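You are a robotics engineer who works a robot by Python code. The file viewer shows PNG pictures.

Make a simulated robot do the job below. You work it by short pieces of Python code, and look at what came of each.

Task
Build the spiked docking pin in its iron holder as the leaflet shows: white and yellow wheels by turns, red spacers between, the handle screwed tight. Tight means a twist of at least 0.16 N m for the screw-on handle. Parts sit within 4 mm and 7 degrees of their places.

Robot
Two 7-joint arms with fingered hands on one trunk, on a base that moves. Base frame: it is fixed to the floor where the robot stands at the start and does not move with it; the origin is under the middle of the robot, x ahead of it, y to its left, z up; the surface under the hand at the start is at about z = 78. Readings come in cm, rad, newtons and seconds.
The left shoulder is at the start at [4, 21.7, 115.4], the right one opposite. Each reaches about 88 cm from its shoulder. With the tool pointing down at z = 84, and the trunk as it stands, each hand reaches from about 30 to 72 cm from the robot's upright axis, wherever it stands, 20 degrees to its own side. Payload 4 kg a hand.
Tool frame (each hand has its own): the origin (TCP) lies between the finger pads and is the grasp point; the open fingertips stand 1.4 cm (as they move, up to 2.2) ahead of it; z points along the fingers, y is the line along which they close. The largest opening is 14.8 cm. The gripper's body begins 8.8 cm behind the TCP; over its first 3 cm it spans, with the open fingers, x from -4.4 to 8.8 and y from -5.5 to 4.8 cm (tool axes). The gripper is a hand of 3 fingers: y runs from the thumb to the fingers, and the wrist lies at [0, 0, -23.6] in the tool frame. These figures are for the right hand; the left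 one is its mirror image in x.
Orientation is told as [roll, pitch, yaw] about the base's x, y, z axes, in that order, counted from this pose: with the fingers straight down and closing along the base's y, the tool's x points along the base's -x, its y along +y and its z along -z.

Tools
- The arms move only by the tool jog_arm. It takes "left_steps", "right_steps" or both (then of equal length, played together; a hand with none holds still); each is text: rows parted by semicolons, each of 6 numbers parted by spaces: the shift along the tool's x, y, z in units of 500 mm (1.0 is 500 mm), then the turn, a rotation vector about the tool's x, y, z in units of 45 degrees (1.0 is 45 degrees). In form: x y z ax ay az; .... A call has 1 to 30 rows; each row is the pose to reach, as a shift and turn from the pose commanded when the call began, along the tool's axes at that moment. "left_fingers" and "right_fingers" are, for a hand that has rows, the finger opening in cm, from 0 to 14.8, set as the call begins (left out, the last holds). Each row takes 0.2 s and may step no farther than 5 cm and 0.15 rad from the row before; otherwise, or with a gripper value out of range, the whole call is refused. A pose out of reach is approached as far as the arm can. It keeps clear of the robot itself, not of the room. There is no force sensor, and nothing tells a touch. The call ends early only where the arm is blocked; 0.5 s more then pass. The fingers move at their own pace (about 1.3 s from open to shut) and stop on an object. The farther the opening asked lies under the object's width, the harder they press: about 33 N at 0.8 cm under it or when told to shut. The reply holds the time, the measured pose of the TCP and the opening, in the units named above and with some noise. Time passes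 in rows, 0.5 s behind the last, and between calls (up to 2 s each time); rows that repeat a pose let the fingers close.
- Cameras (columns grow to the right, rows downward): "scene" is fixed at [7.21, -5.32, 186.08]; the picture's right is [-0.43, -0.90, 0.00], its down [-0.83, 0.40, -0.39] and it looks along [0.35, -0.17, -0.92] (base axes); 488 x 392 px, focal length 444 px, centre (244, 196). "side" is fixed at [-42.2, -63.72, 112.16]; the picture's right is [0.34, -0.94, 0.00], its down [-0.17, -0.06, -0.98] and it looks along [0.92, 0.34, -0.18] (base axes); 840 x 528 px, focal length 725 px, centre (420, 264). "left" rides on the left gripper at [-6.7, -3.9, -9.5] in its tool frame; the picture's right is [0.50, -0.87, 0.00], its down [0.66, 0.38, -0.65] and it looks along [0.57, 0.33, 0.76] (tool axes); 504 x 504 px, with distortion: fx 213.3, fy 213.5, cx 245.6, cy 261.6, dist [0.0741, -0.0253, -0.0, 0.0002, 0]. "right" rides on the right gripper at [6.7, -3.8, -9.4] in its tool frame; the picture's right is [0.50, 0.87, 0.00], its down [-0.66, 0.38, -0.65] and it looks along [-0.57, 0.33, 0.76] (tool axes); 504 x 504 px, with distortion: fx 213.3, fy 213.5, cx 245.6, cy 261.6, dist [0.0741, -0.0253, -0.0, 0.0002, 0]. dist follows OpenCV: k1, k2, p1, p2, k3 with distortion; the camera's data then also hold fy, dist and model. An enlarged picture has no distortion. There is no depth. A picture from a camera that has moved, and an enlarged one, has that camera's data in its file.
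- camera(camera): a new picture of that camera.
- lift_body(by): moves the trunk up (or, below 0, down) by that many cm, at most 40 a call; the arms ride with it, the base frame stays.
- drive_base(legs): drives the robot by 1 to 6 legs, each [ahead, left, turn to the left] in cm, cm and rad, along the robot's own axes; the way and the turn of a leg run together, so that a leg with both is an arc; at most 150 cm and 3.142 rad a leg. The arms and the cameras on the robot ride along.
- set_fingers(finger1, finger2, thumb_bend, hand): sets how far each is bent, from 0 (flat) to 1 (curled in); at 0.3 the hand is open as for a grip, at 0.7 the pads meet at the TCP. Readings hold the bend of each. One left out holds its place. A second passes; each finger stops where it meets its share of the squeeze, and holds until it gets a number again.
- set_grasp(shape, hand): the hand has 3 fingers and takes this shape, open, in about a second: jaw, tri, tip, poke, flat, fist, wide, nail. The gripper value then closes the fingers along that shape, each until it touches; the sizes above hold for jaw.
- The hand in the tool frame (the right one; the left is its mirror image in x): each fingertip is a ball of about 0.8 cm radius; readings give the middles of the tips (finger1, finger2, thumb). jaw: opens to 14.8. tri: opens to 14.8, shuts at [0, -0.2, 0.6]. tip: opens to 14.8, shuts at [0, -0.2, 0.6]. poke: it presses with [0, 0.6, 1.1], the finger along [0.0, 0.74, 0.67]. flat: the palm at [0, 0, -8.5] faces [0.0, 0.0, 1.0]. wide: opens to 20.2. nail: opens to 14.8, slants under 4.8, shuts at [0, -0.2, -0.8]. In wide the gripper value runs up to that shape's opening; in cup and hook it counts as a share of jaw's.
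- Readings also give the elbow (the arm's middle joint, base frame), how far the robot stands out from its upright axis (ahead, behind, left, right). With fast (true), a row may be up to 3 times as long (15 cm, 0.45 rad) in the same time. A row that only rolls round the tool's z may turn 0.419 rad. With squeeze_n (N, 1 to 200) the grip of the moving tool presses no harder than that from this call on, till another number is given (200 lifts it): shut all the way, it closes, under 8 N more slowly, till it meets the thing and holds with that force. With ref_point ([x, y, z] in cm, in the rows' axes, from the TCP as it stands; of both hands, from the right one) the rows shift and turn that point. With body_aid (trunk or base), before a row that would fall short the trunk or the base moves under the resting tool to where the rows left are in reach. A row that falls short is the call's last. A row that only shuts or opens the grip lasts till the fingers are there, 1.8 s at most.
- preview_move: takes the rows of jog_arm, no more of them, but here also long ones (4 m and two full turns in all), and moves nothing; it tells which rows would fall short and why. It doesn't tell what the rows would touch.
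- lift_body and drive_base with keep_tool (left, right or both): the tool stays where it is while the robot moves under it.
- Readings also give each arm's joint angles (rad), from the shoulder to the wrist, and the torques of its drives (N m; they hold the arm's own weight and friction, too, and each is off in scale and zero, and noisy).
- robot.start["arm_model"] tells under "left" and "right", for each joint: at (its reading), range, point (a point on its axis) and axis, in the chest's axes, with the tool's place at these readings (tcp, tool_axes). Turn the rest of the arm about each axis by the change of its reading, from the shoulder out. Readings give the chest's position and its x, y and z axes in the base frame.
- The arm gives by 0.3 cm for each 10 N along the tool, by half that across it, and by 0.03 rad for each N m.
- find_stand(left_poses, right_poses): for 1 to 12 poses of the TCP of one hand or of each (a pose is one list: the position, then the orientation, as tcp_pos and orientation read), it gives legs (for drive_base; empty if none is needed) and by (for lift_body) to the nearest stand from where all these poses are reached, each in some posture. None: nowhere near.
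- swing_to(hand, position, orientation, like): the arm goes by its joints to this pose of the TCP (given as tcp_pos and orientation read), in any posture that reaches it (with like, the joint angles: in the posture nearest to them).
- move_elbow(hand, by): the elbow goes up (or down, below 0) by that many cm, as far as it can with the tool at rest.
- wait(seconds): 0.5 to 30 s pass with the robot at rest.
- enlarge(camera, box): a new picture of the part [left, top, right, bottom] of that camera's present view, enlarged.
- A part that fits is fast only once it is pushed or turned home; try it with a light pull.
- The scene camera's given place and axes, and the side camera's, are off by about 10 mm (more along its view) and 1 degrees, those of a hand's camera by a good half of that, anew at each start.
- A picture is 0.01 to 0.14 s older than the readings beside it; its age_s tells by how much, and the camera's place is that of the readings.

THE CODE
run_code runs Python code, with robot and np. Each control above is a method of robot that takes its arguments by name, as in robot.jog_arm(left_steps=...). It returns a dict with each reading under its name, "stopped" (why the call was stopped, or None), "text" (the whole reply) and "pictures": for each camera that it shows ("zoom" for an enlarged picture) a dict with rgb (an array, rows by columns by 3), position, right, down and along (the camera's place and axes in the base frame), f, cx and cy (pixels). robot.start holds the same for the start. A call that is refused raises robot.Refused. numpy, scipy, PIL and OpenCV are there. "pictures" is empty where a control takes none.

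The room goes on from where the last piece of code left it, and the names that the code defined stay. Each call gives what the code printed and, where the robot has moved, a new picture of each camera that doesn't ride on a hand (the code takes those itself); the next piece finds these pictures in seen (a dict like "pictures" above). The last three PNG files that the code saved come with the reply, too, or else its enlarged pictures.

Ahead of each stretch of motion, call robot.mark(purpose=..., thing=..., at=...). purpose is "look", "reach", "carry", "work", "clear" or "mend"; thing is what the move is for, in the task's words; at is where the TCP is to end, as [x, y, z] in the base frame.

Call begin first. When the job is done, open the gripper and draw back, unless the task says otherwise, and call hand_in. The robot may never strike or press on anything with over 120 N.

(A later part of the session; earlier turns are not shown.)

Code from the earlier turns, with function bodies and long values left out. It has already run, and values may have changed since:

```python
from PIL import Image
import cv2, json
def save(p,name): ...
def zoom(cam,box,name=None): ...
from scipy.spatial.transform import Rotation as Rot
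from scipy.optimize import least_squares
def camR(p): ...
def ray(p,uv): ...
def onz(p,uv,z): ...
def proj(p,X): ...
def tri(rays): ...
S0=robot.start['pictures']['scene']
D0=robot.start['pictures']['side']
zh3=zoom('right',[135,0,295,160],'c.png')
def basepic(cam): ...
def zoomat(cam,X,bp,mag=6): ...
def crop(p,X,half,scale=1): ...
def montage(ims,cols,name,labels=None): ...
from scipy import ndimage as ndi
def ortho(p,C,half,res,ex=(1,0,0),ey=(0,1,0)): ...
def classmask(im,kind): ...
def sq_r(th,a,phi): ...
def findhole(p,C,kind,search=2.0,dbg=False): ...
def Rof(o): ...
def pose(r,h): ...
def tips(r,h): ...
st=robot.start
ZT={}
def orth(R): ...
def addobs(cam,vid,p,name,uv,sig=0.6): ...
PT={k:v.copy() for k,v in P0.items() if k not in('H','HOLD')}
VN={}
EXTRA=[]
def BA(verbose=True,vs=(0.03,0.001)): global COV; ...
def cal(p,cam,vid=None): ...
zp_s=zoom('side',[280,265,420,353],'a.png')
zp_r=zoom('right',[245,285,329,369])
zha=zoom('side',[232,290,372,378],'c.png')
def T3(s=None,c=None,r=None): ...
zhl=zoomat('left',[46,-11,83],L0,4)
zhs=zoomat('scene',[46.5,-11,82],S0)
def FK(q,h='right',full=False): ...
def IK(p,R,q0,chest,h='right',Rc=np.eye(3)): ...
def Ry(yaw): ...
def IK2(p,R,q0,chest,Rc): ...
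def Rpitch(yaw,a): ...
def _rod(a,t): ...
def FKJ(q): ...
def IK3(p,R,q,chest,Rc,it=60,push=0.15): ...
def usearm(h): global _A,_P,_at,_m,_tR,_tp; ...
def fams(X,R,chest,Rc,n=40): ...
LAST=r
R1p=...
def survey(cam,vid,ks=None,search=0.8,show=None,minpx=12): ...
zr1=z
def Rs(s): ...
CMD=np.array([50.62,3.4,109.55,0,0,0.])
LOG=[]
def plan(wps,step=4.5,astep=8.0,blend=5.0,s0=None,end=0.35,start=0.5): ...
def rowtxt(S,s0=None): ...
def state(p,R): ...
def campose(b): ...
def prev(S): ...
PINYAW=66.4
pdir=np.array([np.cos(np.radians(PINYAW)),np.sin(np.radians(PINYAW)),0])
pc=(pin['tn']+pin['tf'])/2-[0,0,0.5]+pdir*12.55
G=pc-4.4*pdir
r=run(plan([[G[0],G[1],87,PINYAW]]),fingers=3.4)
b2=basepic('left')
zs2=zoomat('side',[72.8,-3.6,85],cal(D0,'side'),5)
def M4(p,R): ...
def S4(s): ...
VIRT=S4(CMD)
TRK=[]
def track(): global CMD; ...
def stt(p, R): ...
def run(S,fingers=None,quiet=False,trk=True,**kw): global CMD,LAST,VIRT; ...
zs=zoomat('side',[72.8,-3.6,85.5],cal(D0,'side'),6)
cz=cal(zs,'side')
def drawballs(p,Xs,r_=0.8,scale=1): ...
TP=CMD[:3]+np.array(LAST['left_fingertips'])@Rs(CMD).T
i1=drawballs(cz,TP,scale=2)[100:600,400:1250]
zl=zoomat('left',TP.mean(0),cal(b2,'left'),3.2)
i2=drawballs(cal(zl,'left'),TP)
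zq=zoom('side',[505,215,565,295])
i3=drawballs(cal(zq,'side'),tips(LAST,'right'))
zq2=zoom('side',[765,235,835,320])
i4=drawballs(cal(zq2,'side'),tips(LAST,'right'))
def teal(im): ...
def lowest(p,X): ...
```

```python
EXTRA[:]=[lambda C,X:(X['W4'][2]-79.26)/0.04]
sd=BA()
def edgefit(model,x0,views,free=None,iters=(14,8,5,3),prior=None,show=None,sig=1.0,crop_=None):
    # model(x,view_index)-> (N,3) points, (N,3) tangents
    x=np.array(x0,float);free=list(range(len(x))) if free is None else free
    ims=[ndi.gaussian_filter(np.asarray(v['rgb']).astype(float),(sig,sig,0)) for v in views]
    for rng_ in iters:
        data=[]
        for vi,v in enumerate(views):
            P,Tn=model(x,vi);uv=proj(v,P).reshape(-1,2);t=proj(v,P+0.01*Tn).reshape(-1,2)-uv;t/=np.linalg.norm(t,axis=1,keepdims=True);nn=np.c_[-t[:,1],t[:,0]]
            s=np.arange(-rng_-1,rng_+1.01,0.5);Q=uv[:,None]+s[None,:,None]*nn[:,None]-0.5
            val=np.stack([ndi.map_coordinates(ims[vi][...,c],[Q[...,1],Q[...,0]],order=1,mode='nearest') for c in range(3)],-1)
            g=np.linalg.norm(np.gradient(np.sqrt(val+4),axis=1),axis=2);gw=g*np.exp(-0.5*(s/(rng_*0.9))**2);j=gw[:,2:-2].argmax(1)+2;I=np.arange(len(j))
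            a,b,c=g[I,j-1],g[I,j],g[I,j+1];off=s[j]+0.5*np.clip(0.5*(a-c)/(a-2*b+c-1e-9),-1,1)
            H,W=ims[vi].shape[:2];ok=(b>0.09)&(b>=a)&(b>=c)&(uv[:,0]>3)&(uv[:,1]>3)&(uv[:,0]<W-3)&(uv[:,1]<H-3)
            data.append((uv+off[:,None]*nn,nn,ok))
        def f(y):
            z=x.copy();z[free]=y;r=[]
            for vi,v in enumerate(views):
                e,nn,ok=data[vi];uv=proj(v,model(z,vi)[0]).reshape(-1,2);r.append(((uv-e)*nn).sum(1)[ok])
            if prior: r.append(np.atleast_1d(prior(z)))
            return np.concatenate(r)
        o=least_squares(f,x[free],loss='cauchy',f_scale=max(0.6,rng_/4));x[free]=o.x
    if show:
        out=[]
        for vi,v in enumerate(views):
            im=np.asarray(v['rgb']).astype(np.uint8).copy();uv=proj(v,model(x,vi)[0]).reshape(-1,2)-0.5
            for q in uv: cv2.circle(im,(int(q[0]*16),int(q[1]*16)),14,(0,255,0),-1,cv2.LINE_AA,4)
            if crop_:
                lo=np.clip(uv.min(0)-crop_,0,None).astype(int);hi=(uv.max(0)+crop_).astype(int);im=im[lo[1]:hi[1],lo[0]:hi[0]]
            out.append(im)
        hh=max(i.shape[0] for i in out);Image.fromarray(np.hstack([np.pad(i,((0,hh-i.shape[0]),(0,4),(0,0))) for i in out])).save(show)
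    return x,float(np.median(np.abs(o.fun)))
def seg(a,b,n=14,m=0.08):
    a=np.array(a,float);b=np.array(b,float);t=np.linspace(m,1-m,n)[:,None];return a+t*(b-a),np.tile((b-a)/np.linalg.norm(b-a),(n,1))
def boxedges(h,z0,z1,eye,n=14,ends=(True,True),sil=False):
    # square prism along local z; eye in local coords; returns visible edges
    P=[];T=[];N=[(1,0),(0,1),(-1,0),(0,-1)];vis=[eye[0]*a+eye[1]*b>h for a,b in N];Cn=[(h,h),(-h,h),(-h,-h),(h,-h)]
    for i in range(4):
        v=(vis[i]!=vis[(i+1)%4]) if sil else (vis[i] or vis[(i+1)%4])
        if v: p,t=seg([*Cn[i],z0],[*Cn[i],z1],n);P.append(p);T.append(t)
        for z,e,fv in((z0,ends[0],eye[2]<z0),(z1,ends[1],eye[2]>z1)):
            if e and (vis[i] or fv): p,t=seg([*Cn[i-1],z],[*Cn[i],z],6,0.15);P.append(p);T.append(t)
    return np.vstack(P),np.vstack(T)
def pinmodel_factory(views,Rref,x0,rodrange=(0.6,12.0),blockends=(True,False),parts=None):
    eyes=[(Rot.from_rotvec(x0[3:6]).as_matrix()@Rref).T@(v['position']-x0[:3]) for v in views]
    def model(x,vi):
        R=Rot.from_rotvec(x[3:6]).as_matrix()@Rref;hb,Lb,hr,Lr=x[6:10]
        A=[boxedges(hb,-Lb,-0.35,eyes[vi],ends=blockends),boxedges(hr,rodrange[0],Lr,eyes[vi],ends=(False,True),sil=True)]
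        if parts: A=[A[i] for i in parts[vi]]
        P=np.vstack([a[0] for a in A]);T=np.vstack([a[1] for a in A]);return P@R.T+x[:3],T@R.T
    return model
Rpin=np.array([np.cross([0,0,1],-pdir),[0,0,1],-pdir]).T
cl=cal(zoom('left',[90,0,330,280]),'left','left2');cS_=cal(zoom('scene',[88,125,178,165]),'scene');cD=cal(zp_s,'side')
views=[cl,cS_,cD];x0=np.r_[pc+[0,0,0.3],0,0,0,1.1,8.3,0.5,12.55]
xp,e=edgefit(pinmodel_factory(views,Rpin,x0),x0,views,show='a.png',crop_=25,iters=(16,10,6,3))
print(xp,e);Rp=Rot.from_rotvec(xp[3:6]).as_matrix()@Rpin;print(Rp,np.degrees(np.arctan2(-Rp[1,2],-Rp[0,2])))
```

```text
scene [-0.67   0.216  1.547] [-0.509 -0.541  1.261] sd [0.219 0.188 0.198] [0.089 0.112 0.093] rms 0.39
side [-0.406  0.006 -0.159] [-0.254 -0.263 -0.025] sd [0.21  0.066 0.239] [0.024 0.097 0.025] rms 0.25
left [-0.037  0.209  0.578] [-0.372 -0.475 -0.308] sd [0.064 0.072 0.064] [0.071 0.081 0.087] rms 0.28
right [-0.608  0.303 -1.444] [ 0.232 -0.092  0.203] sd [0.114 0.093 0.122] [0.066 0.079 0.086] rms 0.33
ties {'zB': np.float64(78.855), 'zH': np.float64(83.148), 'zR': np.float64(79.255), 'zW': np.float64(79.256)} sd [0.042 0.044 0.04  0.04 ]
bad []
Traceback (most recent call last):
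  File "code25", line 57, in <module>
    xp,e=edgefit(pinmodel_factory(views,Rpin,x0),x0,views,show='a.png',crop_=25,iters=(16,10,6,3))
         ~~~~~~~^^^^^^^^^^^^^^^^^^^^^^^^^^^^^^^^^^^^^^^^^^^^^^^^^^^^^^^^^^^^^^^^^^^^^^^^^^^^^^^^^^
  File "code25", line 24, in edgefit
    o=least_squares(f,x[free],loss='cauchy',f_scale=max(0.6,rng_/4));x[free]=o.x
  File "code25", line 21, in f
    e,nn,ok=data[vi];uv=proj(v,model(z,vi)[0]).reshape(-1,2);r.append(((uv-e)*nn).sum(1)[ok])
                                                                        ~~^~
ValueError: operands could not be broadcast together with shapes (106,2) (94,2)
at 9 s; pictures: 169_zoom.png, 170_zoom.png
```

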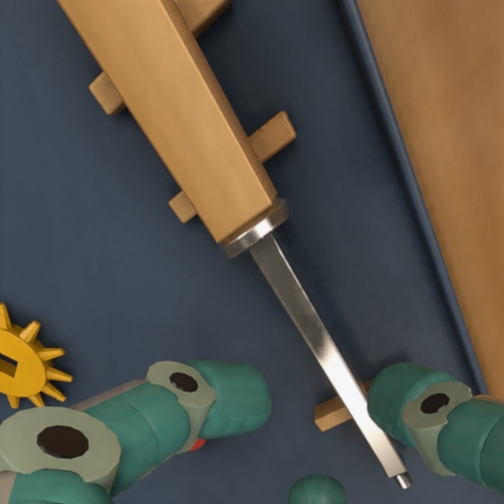

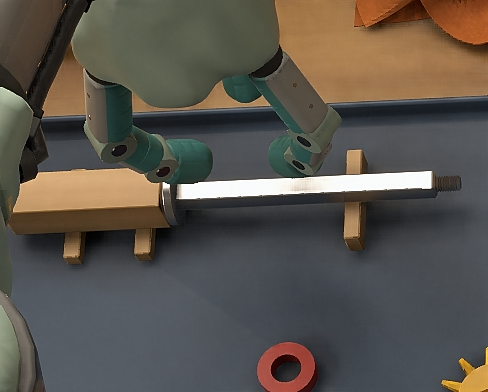

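```python
def boxedges(h,z0,z1,eye,n=14,ends=(True,True),sil=False,h0=None,zr=None):
    h0=h0 or h;zr=zr or (z0,z1)
    P=[];T=[];N=[(1,0),(0,1),(-1,0),(0,-1)];vis=[eye[0]*a+eye[1]*b>h0 for a,b in N];Cn=[(h,h),(-h,h),(-h,-h),(h,-h)]
    for i in range(4):
        v=(vis[i]!=vis[(i+1)%4]) if sil else (vis[i] or vis[(i+1)%4])
        if v: p,t=seg([*Cn[i],z0],[*Cn[i],z1],n);P.append(p);T.append(t)
        for z,e,fv in((z0,ends[0],eye[2]<zr[0]),(z1,ends[1],eye[2]>zr[1])):
            if e and (vis[i] or fv): p,t=seg([*Cn[i-1],z],[*Cn[i],z],6,0.15);P.append(p);T.append(t)
    return np.vstack(P),np.vstack(T)
def pinmodel_factory(views,Rref,x0,rodrange=(0.6,12.0),blockends=(True,True),parts=None):
    eyes=[(Rot.from_rotvec(x0[3:6]).as_matrix()@Rref).T@(v['position']-x0[:3]) for v in views]
    def model(x,vi):
        R=Rot.from_rotvec(x[3:6]).as_matrix()@Rref;hb,Lb,hr,Lr=x[6:10]
        A=[boxedges(hb,-Lb,-0.4,eyes[vi],ends=blockends,h0=1.1,zr=(-8.3,99)),boxedges(hr,rodrange[0],Lr,eyes[vi],ends=(False,True),sil=True,h0=0.5,zr=(0,12.5))]
        if parts: A=[A[i] for i in parts[vi]]
        P=np.vstack([a[0] for a in A]);T=np.vstack([a[1] for a in A]);return P@R.T+x[:3],T@R.T
    return model
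views=[cl,cS_,cD,cal(zp_r,'right','right0')]
xp,e=edgefit(pinmodel_factory(views,Rpin,x0),x0,views,show='a.png',crop_=25,iters=(16,10,6,3))
print(xp,e);Rp=Rot.from_rotvec(xp[3:6]).as_matrix()@Rpin;print(Rp,np.degrees(np.arctan2(-Rp[1,2],-Rp[0,2])))
```

```text
[74.848  0.488 80.348 -0.001 -0.003 -0.01   1.103  8.106  0.494 12.829] 0.26066127737606687
[[ 0.912 -0.003 -0.409]
 [-0.409  0.001 -0.912]
 [ 0.003  1.    -0.   ]] 65.84462771055539
at 9 s; pictures: a.png
```

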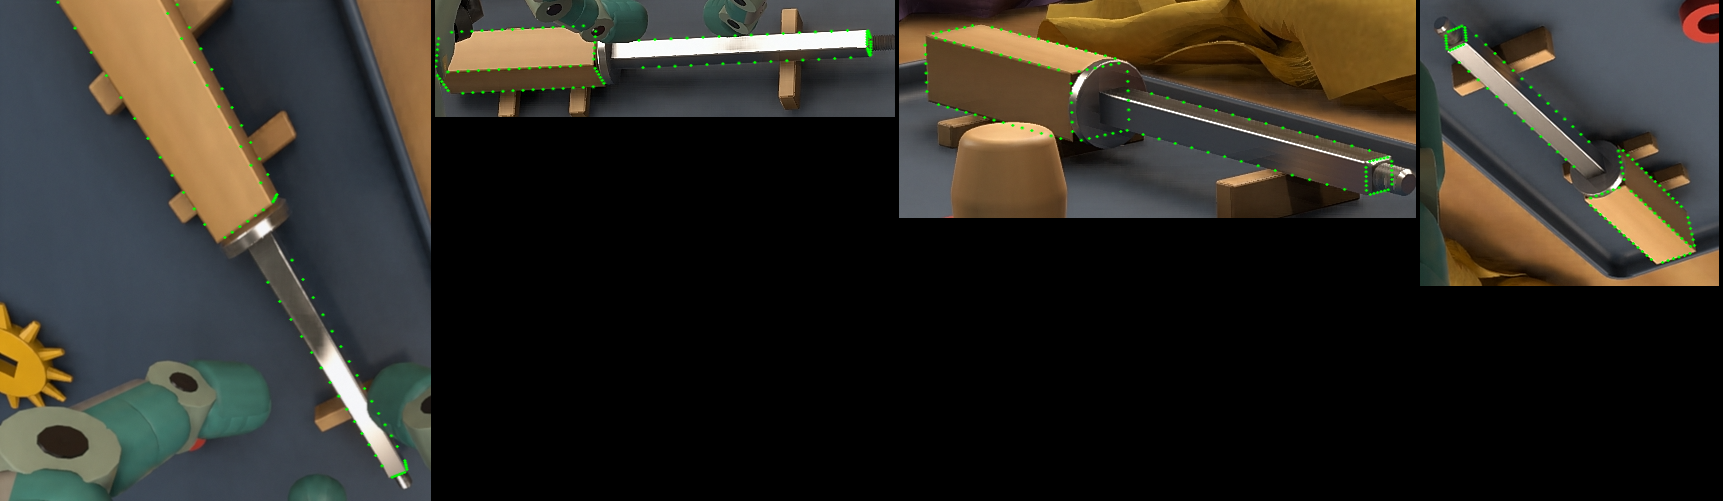

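```python
PINYAW=65.85;pdir=np.array([np.cos(np.radians(PINYAW)),np.sin(np.radians(PINYAW)),0]);ydir=np.array([-pdir[1],pdir[0],0])
G=xp[:3]-4.2*pdir+0.52*ydir+[0,0,0.6];print(G)
r=run(plan([[G[0],G[1],84,PINYAW],[*G,PINYAW]],step=2.5,blend=1.5))
b3=basepic('left');TP=CMD[:3]+np.array(LAST['left_fingertips'])@Rs(CMD).T
zs=zoomat('side',G+[0,0,1],cal(D0,'side'),6);zl=zoomat('left',TP.mean(0),cal(b3,'left'),3.0)
montage([zs['rgb'][:,100:740],zl['rgb']],2,'a.png')
print(survey('left','left3'))
```

```text
[72.655 -3.132 80.948]
t 10.9 cmd [72.66 -3.13 80.95 65.85  0.    0.  ] err [ 0.13 -0.14 -0.1   0.1   0.08 -0.07] camerr [ 0.1  -0.09 -0.03  0.17  0.05 -0.08] 
  w 3.47 q [ 1.46  0.96 -1.8   0.84 -1.85  1.53 -0.3 ] chest z 115.37
['R2', 'R3', 'R4', 'W1', 'Y1', 'Y2']
at 11 s; pictures: scene, side, a.png
```

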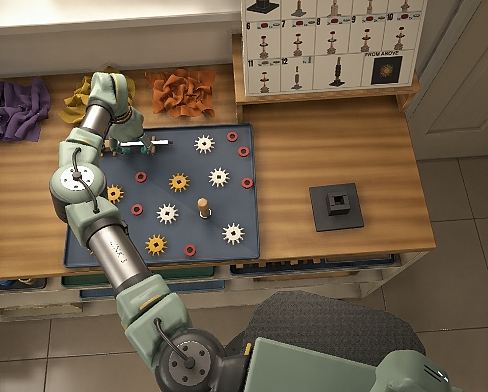

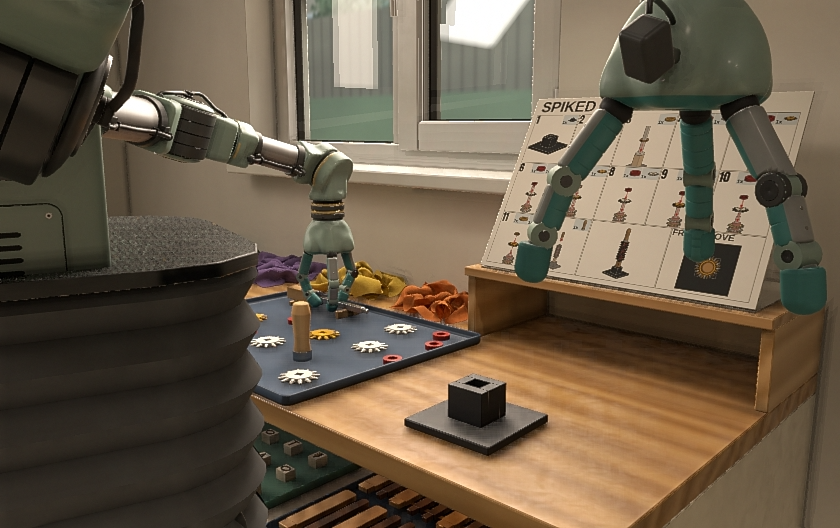

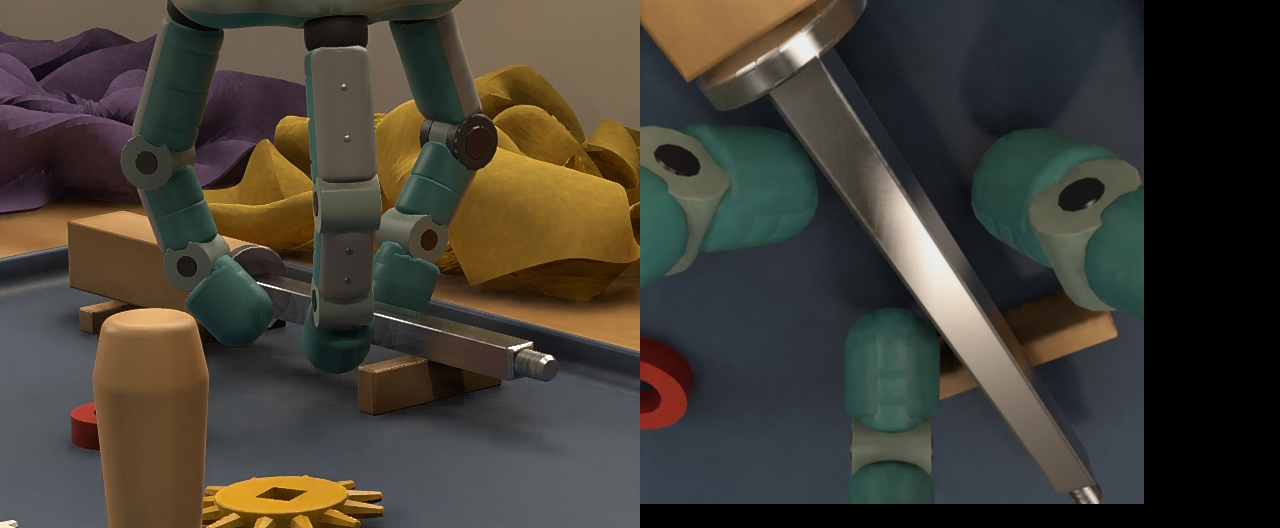

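```python
r=run([CMD],fingers=0,squeeze_n=22)
print(r['left_fingertips'],r['left_bend'])
b3=basepic('left')
zs=zoomat('side',G+[0,0,1],cal(D0,'side'),6);zl=zoomat('left',TP.mean(0),cal(b3,'left'),3.0)
montage([zs['rgb'][:,100:740],zl['rgb']],2,'a.png')
print(survey('left','left4'))
```

```text
t 12.3 cmd [72.71 -3.19 80.92 65.81 -0.03 -0.03] err [ 0.07 -0.04 -0.06  0.06  0.07 -0.03] camerr [ 0.03  0.    0.01  0.13  0.02 -0.02] 
  w 1.32 q [ 1.46  0.96 -1.8   0.84 -1.85  1.53 -0.3 ] chest z 115.37
[[-1.39, 0.83, 0.64], [1.07, 0.68, 0.67], [0.03, -1.76, 0.53]] [0.66, 0.67, 0.65]
['R2', 'R3', 'W1', 'Y1', 'Y2']
at 12 s; pictures: scene, side, a.png
```

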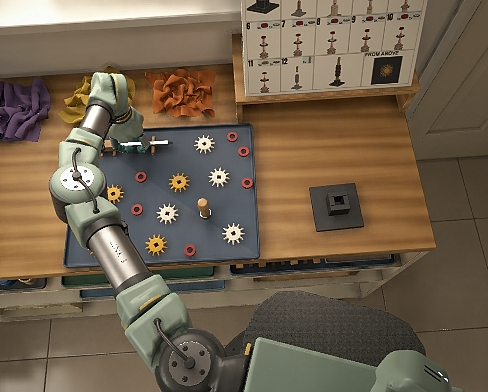

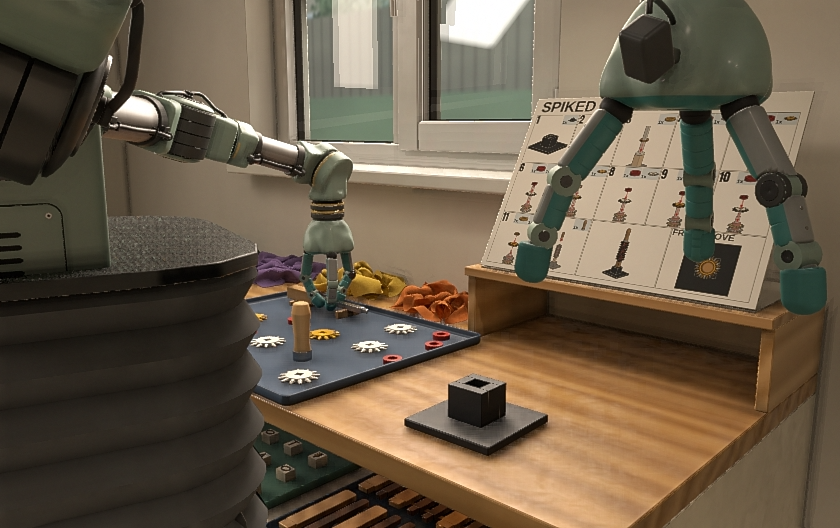

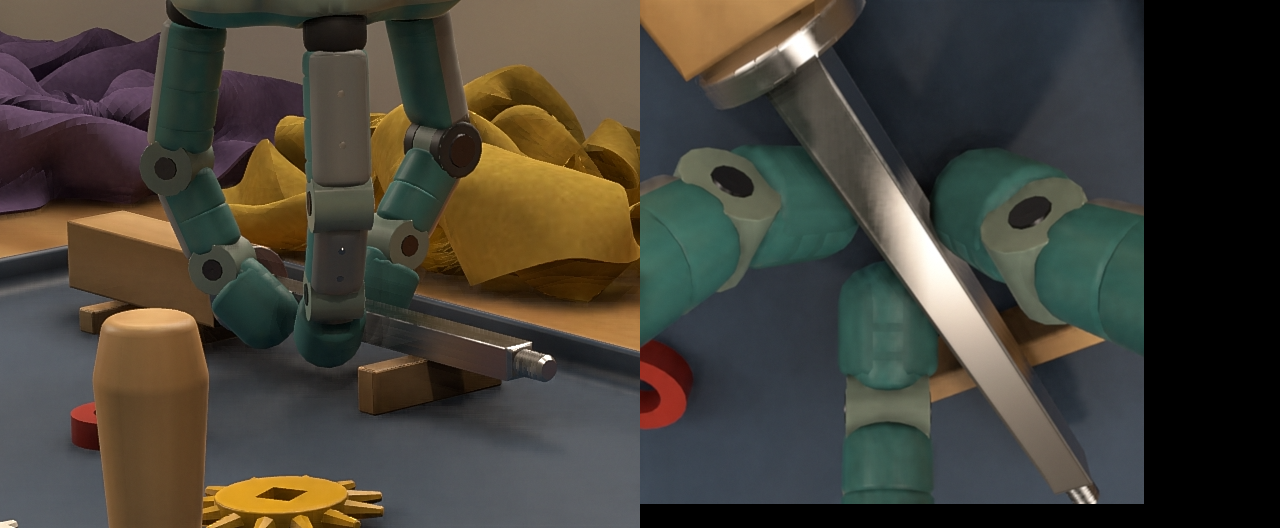

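```python
def sqloop(h,z,n=8,m=0.12):
    Cn=[(h,h),(-h,h),(-h,-h),(h,-h)];A=[seg([*Cn[i-1],z],[*Cn[i],z],n,m) for i in range(4)];return np.vstack([a[0] for a in A]),np.vstack([a[1] for a in A])
def holdmodel(x,vi):
    R=Rot.from_euler('z',x[3]).as_matrix();A=[sqloop(x[4],0,10),sqloop(x[5],0,14)];return np.vstack([a[0] for a in A])@R.T+x[:3],np.vstack([a[1] for a in A])@R.T
hc=np.mean([PT['hold_i%d'%i] for i in range(4)],0)
zh_b=zoomat('scene',hc,cal(S0,'scene'));zh2_b=zoomat('side',hc,cal(D0,'side'))
hv=[cal(zh_b,'scene'),cal(zh2_b,'side'),cal(zh3,'right','right0'),cal(zr1,'right','right1')]
xh,e=edgefit(holdmodel,np.r_[hc,np.radians(69.3),1.135,2.36],hv[:3],iters=(6,4,3),show='a.png',crop_=20);print(xh,np.degrees(xh[3]),e)
HYAW=np.degrees(xh[3])
zd=-np.array([np.cos(xh[3]),np.sin(xh[3]),0]);yd=np.array([-np.sin(xh[3]),np.cos(xh[3]),0])
T1=xh[:3]+0.52*yd-0.6*zd+[0,0,12.3+1.5];print(T1)
S=plan([[CMD[0],CMD[1],86,CMD[3],0],[61,-14,99,67,68],[T1[0]+3,T1[1]+3,100,HYAW,90],[*T1,HYAW,90]],blend=[3,6,2],step=4,astep=7)
def simq(S,q=None,show=3):
    q=np.array(LAST['left_joint angles']) if q is None else q;Rc=np.array(LAST['chest axes']).T;ch_=np.array(LAST['chest position']);Q=[]
    for i,s in enumerate(S):
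        q,e,m=IK3(s[:3],Rs(s),q,ch_,orth(Rc),8,push=0.02);Q.append(q)
        if i%show==0 or i==len(S)-1: print(i,s.round(0),q.round(2),'elb',(Rc@FKJ(q)[3][3]+ch_).round(0))
    return np.array(Q)
Q=simq(S);print(len(S))
print(robot.preview_move(left_steps=rowtxt(S))['text'])
```

```text
[ 33.903 -42.121  83.151   1.208   1.149   2.367] 69.18557082699557 0.3119896112588535
[ 33.63  -41.376  96.951]
0 [73. -3. 83. 66. -0. -0.] [ 1.49  0.96 -1.81  0.84 -1.87  1.57 -0.31] elb [ 48.   9. 113.]
3 [70. -6. 89. 66. 17.  0.] [ 1.57  1.06 -1.72  0.92 -1.71  1.69 -0.41] elb [ 48.  13. 115.]
6 [66. -9. 93. 66. 37.  0.] [ 1.5   1.15 -1.58  0.98 -1.43  1.72 -0.47] elb [ 47.  16. 114.]
9 [ 62. -13.  97.  67.  58.   0.] [ 1.35  1.22 -1.43  1.09 -1.08  1.64 -0.49] elb [ 45.  18. 112.]
12 [ 55. -20.  99.  68.  73.   0.] [ 1.16  1.27 -1.33  1.46 -0.69  1.24 -0.36] elb [ 44.  20. 111.]
15 [ 47. -28. 100.  68.  81.   0.] [ 1.05  1.21 -1.29  1.78 -0.48  0.77 -0.25] elb [ 45.  19. 108.]
18 [ 38. -37. 100.  69.  88.   0.] [ 0.95  1.01 -1.24  1.97 -0.35  0.37 -0.22] elb [ 45.  13. 104.]
21 [ 34. -41.  97.  69.  90.   0.] [ 0.88  0.84 -1.25  1.97 -0.35  0.2  -0.24] elb [45.  8. 99.]
22
every row is in reach
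left fingertips at the last pose, as now bent (base frame): [[32.8, -41.8, 95.4], [32.9, -42.0, 97.9], [35.1, -42.7, 96.8]]
at 12 s; pictures: scene, side, a.png
```

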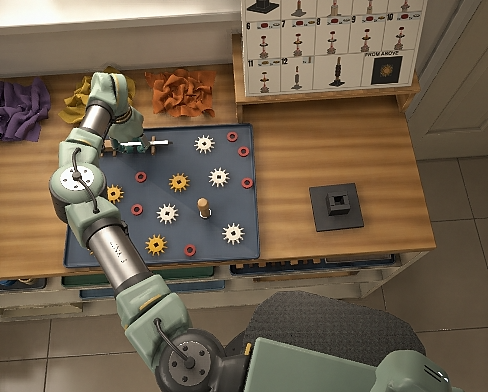

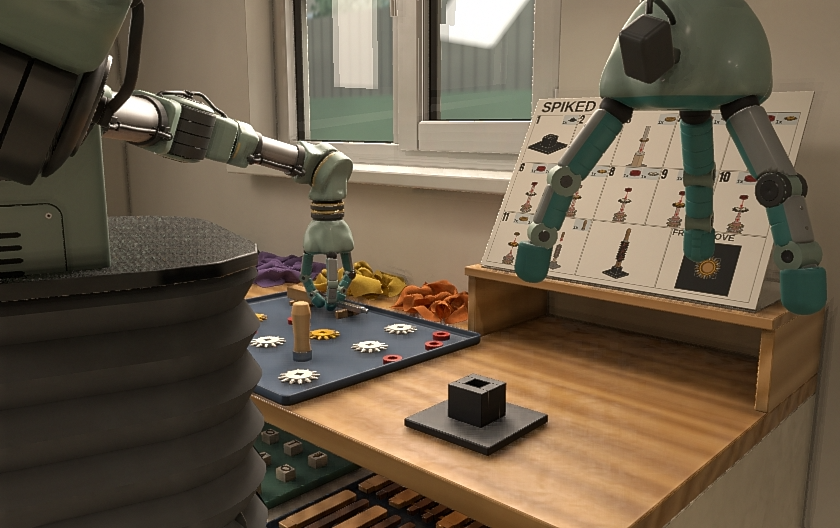

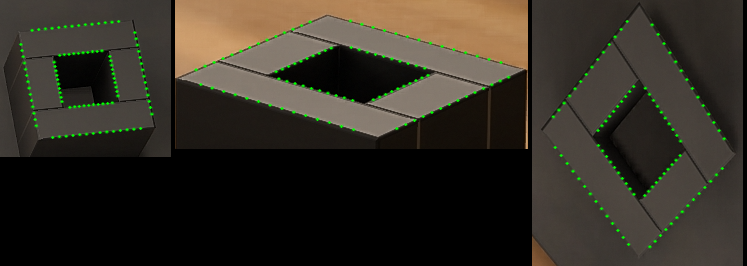

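```python
robot.mark(purpose='carry',thing='pin into the iron holder',at=[T1[0],T1[1],91.6])
r=run(S);print(r['left_elbow'],r['left_fingertips'])
cD0=cal(D0,'side');cS0=cal(S0,'scene')
za=zoomat('side',xh[:3]+[0,0,3],cD0,6);zb=zoomat('scene',xh[:3]+[0,0,4],cS0,6);zc=zoomat('right',xh[:3]+[0,0,3],cal(R1p,'right'),5)
montage([za['rgb'][:,170:670],zb['rgb'],zc['rgb']],3,'a.png')
```

```text
t 17.9 cmd [ 33.63 -41.38  96.95  69.19  90.     0.  ] err [ 0.3  -0.09 -0.08  0.08 -0.14  0.09] camerr [ 0.32 -0.18 -0.07  0.22 -0.19  0.21] 
  w 1.31 q [ 0.88  0.85 -1.25  1.98 -0.34  0.19 -0.26] chest z 115.53
[45.09, 8.67, 99.73] [[-0.56, 0.57, 0.21], [0.41, 0.5, 0.31], [0.01, -1.52, 0.57]]
at 18 s; pictures: scene, side, a.png
```

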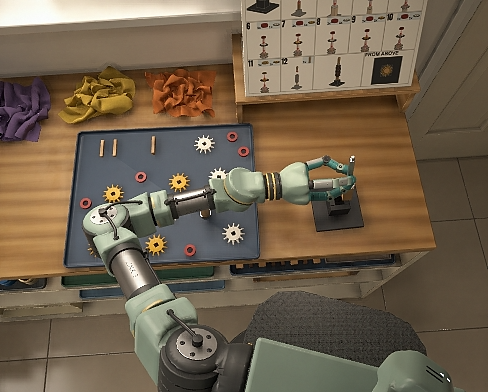

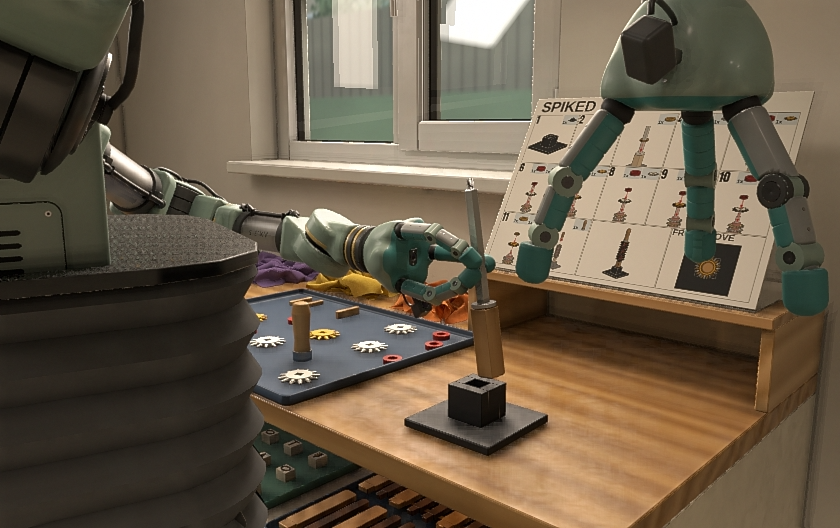

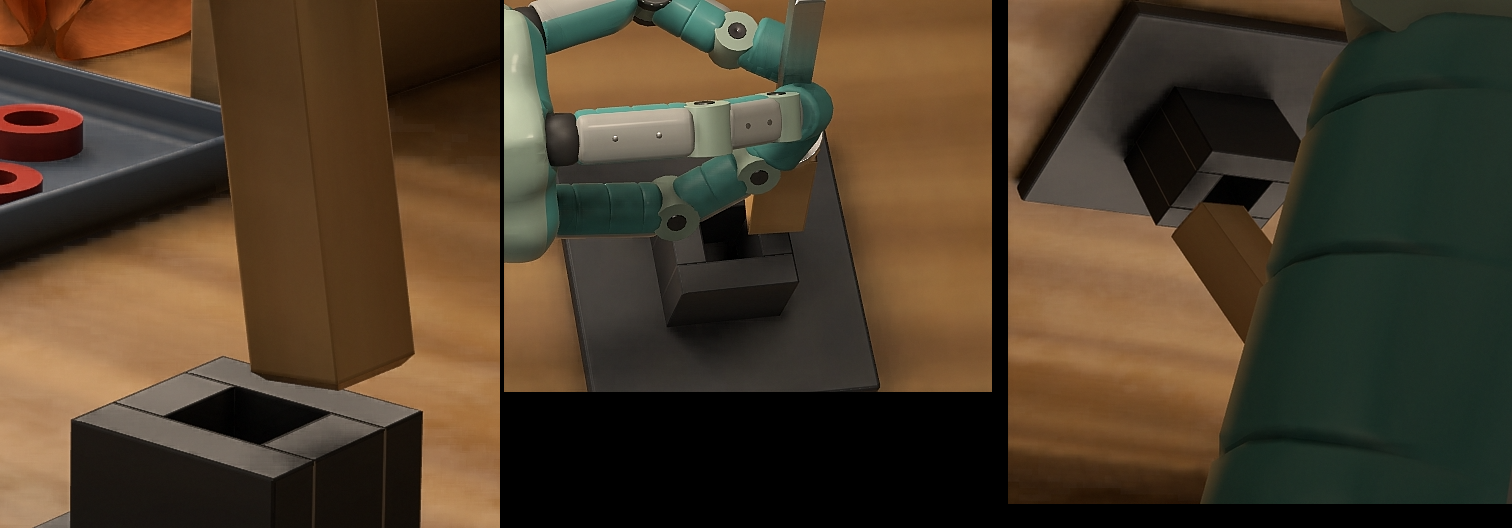

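```python
def pinviews():
    b=basepic('left')
    return [cal(zoomat('side',xh[:3]+[0,0,4.5],cD0,5.5),'side'),cal(zoomat('side',CMD[:3]+[0,0,5],cD0,5.5),'side'),cal(zoomat('scene',xh[:3]+[0,0,12],cS0,6),'scene'),cal(zoomat('right',xh[:3]+[0,0,3],cal(R1p,'right'),5),'right','right1'),cal(zoom('left',[120,60,400,340]),'left')]
pv=pinviews()
Rup=Rot.from_euler('z',xh[3]).as_matrix()
x0=np.r_[xh[:2]+[0.2,-0.8],92.4,np.radians(-6)*yd*(-1),xp[6:10]]
x0[3:6]=np.radians(6)*yd
def ov(model,x,views,name):
    out=[]
    for vi,v in enumerate(views):
        im=np.asarray(v['rgb']).astype(np.uint8).copy();uv=proj(v,model(x,vi)[0]).reshape(-1,2)-0.5
        for q in uv:
            if abs(q).max()<3000: cv2.circle(im,(int(q[0]*16),int(q[1]*16)),16,(0,255,0),-1,cv2.LINE_AA,4)
        out.append(im[:,250:600] if im.shape[1]>800 else im)
    hh=max(i.shape[0] for i in out);Image.fromarray(np.hstack([np.pad(i,((0,hh-i.shape[0]),(0,4),(0,0))) for i in out])).save(name)
ov(pinmodel_factory(pv,Rup,x0),x0,pv,'a.png')
```

```text
at 18 s; pictures: none, as the robot has not moved
```

View /workdir/runs/start0/a.png

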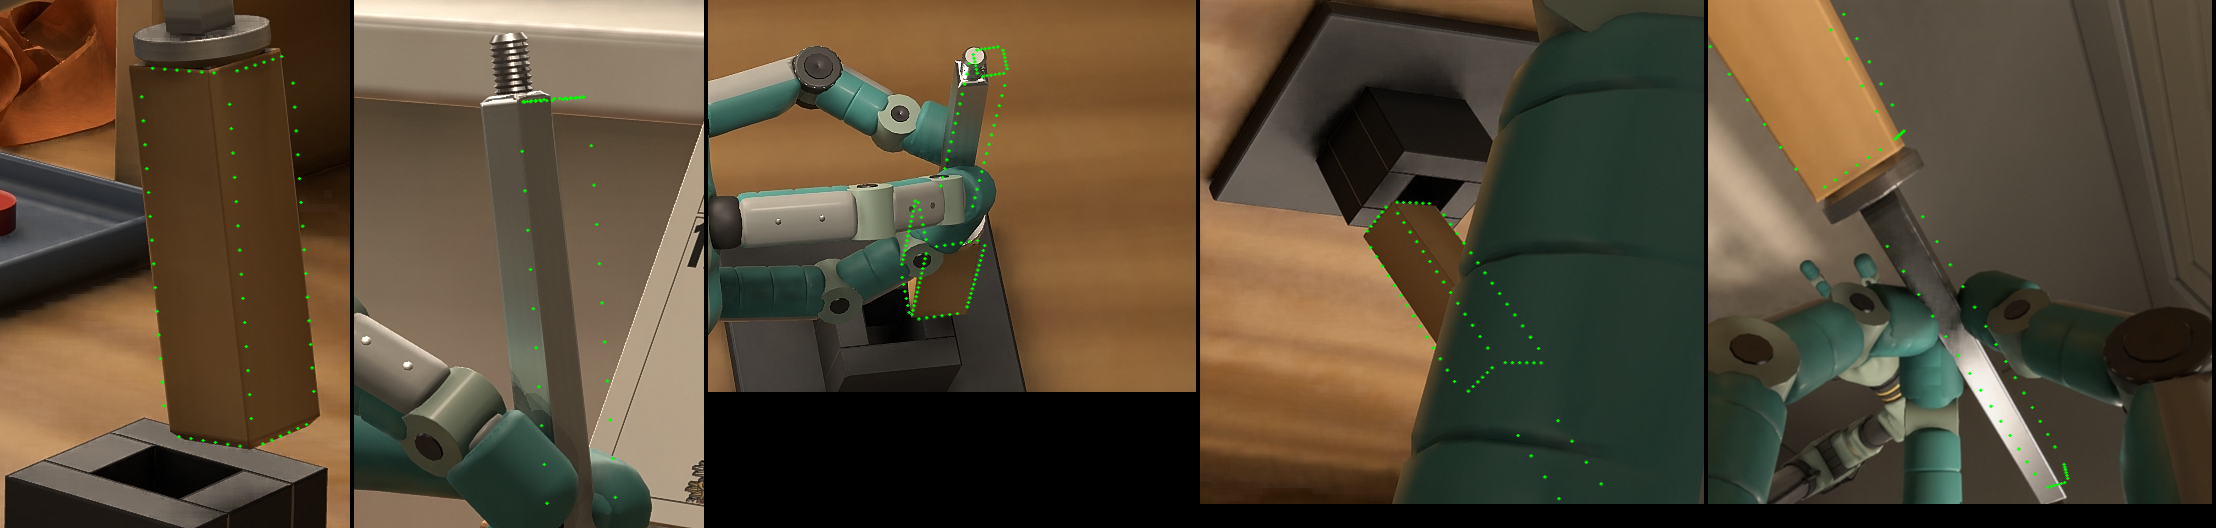

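```python
top,e=tri([ray(pv[1],(404,35)),ray(pv[2],(266,55))]);print(top,e)
bot=x0[:3]+Rot.from_rotvec(x0[3:6]).apply([0,0,-8.1]);ax=(top-bot)/np.linalg.norm(top-bot);print(np.linalg.norm(top-bot))
def rv_to(ax): c=np.cross([0,0,1],ax);return c/np.linalg.norm(c)*np.arccos(ax[2])
x0=np.r_[bot+8.1*ax,rv_to(ax),xp[6:10]];x0[7]=8.15
parts=[[0],[1],[0,1],[0],[0,1]]
def fitpin(pv,x0,name='a.png',parts=parts,it=(12,8,5,3)):
    mod=pinmodel_factory(pv,Rup,x0,parts=parts)
    x,e=edgefit(mod,x0,pv,free=[0,1,2,3,4,5],iters=it);ov(mod,x,pv,name)
    R=Rot.from_rotvec(x[3:6]).as_matrix();b=x[:3]-R[:,2]*8.2
    print('origin',x[:3],'rot deg (xd,yd,z)',np.degrees(Rup.T@x[3:6]),'bottom-socket (holder axes)',Rup.T@(b-xh[:3]),'e',e);return x
xq=fitpin(pv[:4],x0)
xq2=fitpin(pv,xq)
im=Image.open('a.png');im.resize((im.width*3//4,im.height*3//4)).save('a.png')
```

```text
[ 34.594 -40.72  106.428] [0.018493598383392856, 0.018493598383399174]
22.299429338685417
origin [ 34.023 -42.683  92.474] rot deg (xd,yd,z) [-1.42   8.137 -6.868] bottom-socket (holder axes) [-1.652 -0.444  1.207] e 0.3802135366026329
origin [ 34.05  -42.675  92.572] rot deg (xd,yd,z) [-1.199  8.142 -6.949] bottom-socket (holder axes) [-1.634 -0.434  1.305] e 0.5050442296938068
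at 18 s; pictures: a.png
```

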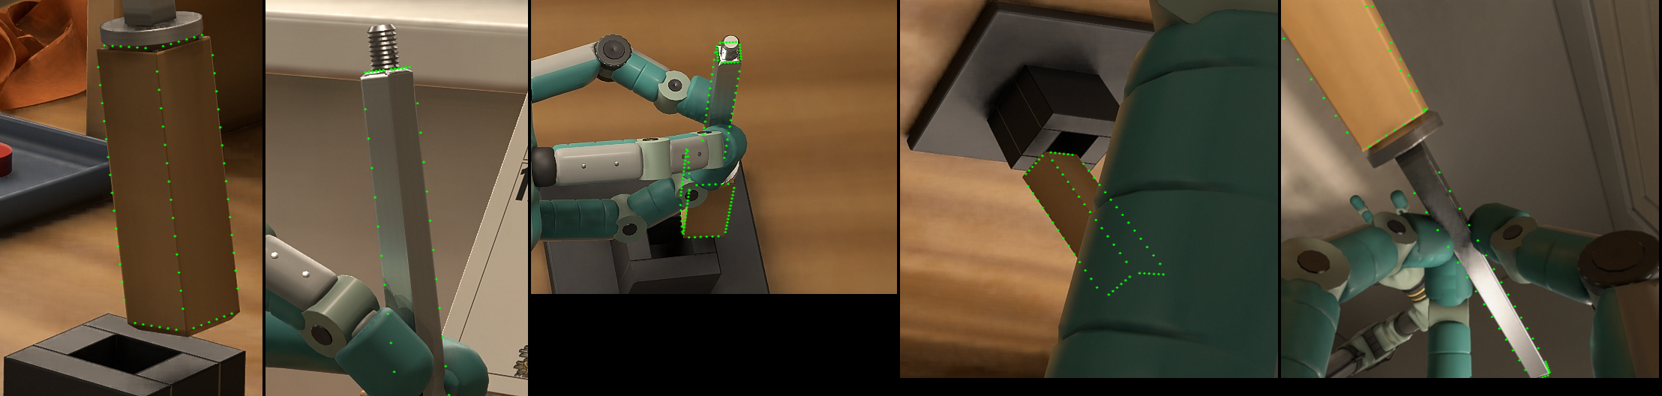

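```python
# handle position
chl=cal(zhl,'left','left0');chs=cal(zhs,'scene');ch=cal(zha,'side')
HT,e=tri([ray(ch,(410,78)),ray(chl,(350,176)),ray(chs,(789-504,106))]);print('handle top',HT,e)
def pinT(x): return M4(x[:3],Rot.from_rotvec(x[3:6]).as_matrix()@Rup)
def handfor(x,h):
    Tt=M4(xh[:3]+[0,0,8.2+h],Rup);A=Tt@np.linalg.inv(pinT(x))@S4(CMD);return stt(A[:3,3],A[:3,:3])
s1=handfor(xq,0.7);s2=handfor(xq,-4.0);print(s1,s2)
print(Rs(s1))
Sx=np.array([CMD+(s1-CMD)*t for t in np.linspace(0.2,1,5)]+[s1+(s2-s1)*t for t in np.linspace(0.2,1,5)])
```

```text
handle top [ 47.236 -11.84   86.913] [0.10204426022108755, 0.04246680982808598, 0.09848076076653264]
[ 33.271 -41.52   96.651  82.523  81.745  -6.458] [ 33.271 -41.52   91.951  82.523  81.745  -6.458]
[[-0.019 -0.971 -0.239]
 [-0.142  0.24  -0.96 ]
 [ 0.99   0.016 -0.143]]
at 18 s; pictures: none, as the robot has not moved
```

```python
r=run([CMD+(s1-CMD)*t for t in (0.25,0.6,0.87,1)]);print(r['left_elbow'],r['left_fingertips'])
pv=pinviews()
x0=np.r_[xh[:3]+[0,0,8.9],0,0,0,xp[6:10]];x0[7]=8.12
xq=fitpin(pv[:4],x0,it=(16,10,5,3))
im=Image.open('a.png');im.save('a.png')
```

```text
t 19.0 cmd [ 33.27 -41.52  96.65  82.52  81.75  -6.46] err [ 0.1  -0.08 -0.21  0.1  -0.02  0.19] camerr [ 0.15 -0.15 -0.22 -0.    0.05  0.26] 
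  w 1.31 q [ 1.12  0.89 -1.54  2.13 -0.2  -0.18 -0.09] chest z 115.53
[46.73, 7.79, 104.41] [[-0.69, 0.39, 0.29], [0.41, 0.5, 0.31], [0.01, -1.52, 0.57]]
origin [ 33.746 -42.174  92.056] rot deg (xd,yd,z) [ 0.323  1.191 -0.105] bottom-socket (holder axes) [-0.275  0.174  0.706] e 0.44565697106940605
at 19 s; pictures: scene, side, a.png
```

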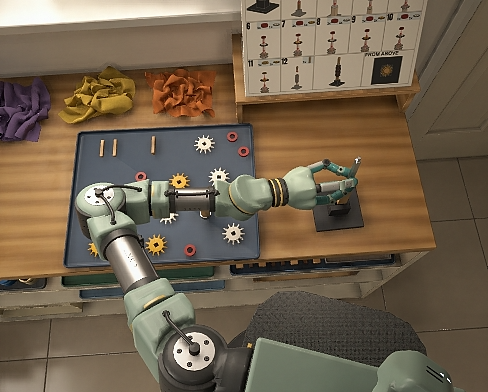

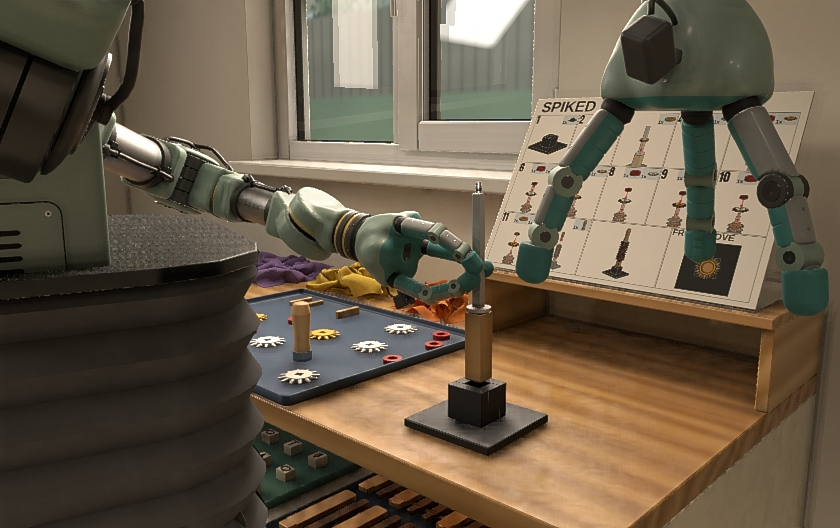

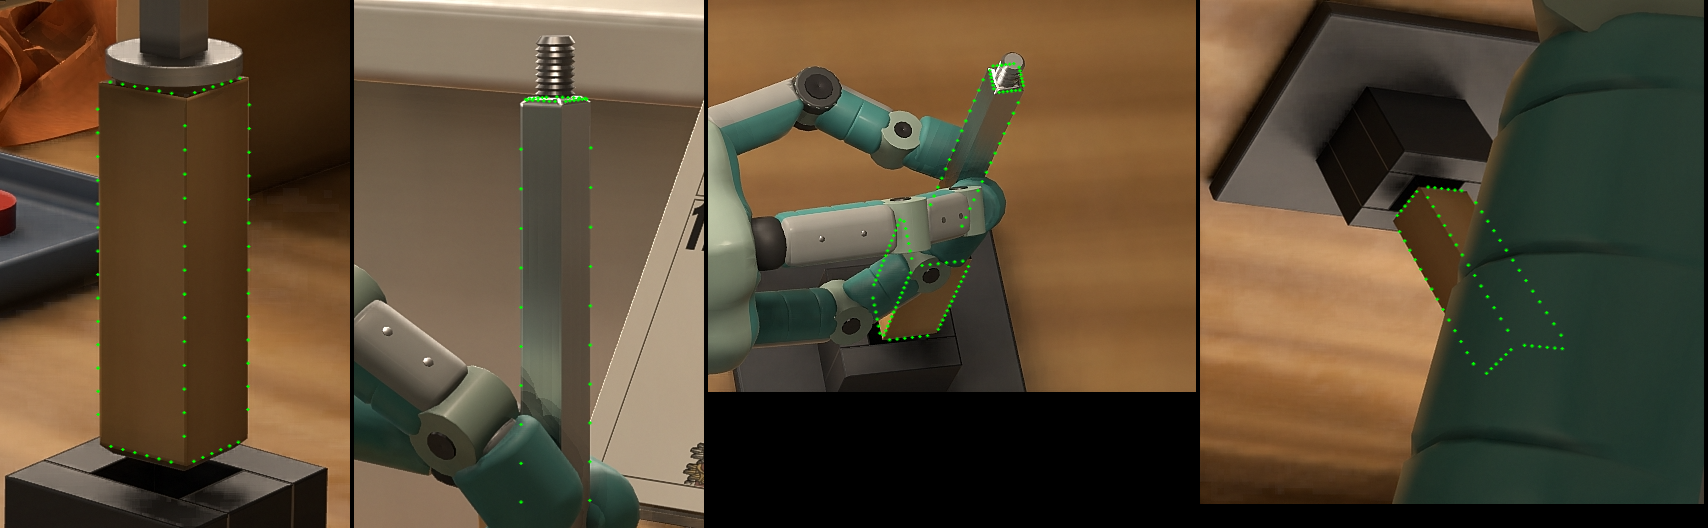

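```python
s1=handfor(xq,0.3)
r=run([CMD+(s1-CMD)*t for t in (0.6,1)]);print(r['left_fingertips'])
pv=pinviews()
x0=np.r_[xh[:3]+[0,0,8.5],0,0,0,xp[6:10]];x0[7]=8.12
xq=fitpin(pv[:4],x0,it=(12,8,5,3))
im=Image.open('a.png');im.resize((im.width*3//4,im.height*3//4)).save('a.png')
```

```text
t 19.7 cmd [ 33.37 -41.55  96.25  79.04  80.64  -2.83] err [ 0.11 -0.12 -0.15  0.09 -0.    0.11] camerr [ 0.29 -0.13 -0.12  0.02  0.06  0.2 ] 
  w 1.31 q [ 1.15  0.88 -1.57  2.13 -0.18 -0.2  -0.09] chest z 115.53
[[-0.69, 0.39, 0.29], [0.41, 0.5, 0.31], [0.01, -1.52, 0.57]]
origin [ 33.884 -42.176  91.675] rot deg (xd,yd,z) [-0.028  0.319 -0.6  ] bottom-socket (holder axes) [-0.104 -0.005  0.324] e 0.38180490844097903
at 20 s; pictures: scene, side, a.png
```

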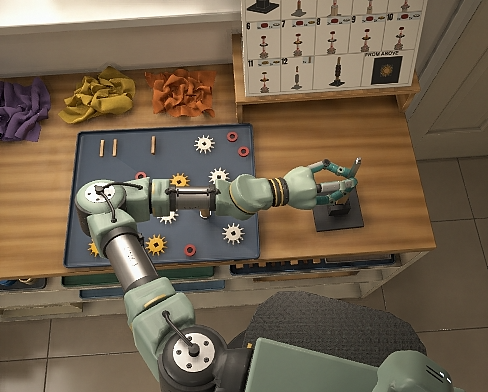

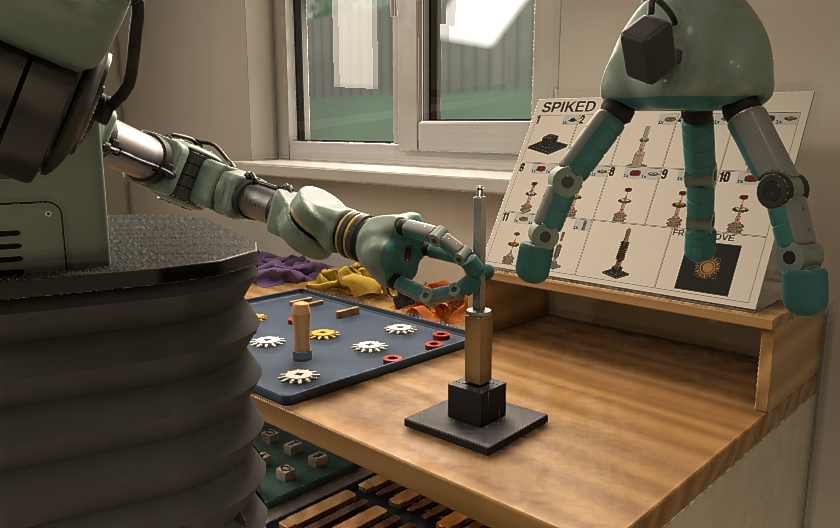

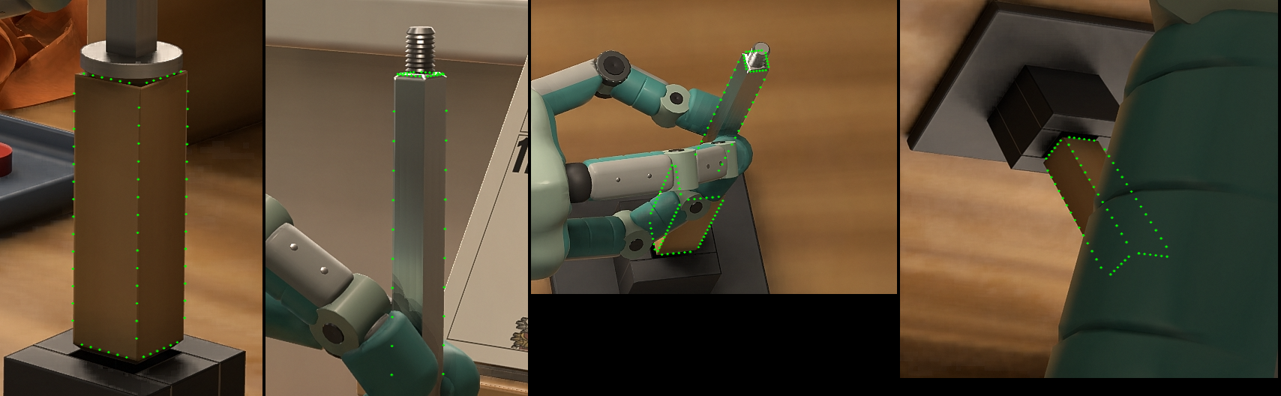

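```python
sa=handfor(xq,0.1);sb=handfor(xq,-1.4)
r=run([sa]+[sa+(sb-sa)*t for t in (0.25,0.6,1)]);print(r['left_fingertips'],r['left_joint torques'])
pv=pinviews()
x0=np.r_[xh[:3]+[0,0,6.8],0,0,0,xp[6:10]];x0[7]=8.12
xq=fitpin(pv[:3],x0,it=(12,8,5,3))
im=Image.open('a.png');im.resize((im.width*3//4,im.height*3//4)).save('a.png')
```

```text
t 21.0 cmd [ 33.37 -41.52  94.53  79.47  80.32  -2.66] err [ 0.33 -0.19 -0.2   0.25 -0.21 -0.05] camerr [ 0.18 -0.04 -0.15  0.19 -0.24  0.1 ] 
  w 1.31 q [ 1.09  0.87 -1.56  2.11 -0.21 -0.2  -0.11] chest z 115.53
[[-0.69, 0.39, 0.29], [0.41, 0.5, 0.31], [0.01, -1.52, 0.57]] [14.0, 3.48, 8.24, 3.02, -0.18, 0.08, 0.0]
origin [ 33.897 -42.114  89.858] rot deg (xd,yd,z) [ 0.204 -0.091  0.694] bottom-socket (holder axes) [ 0.018  0.037 -1.493] e 0.49314775977500686
at 21 s; pictures: scene, side, a.png
```

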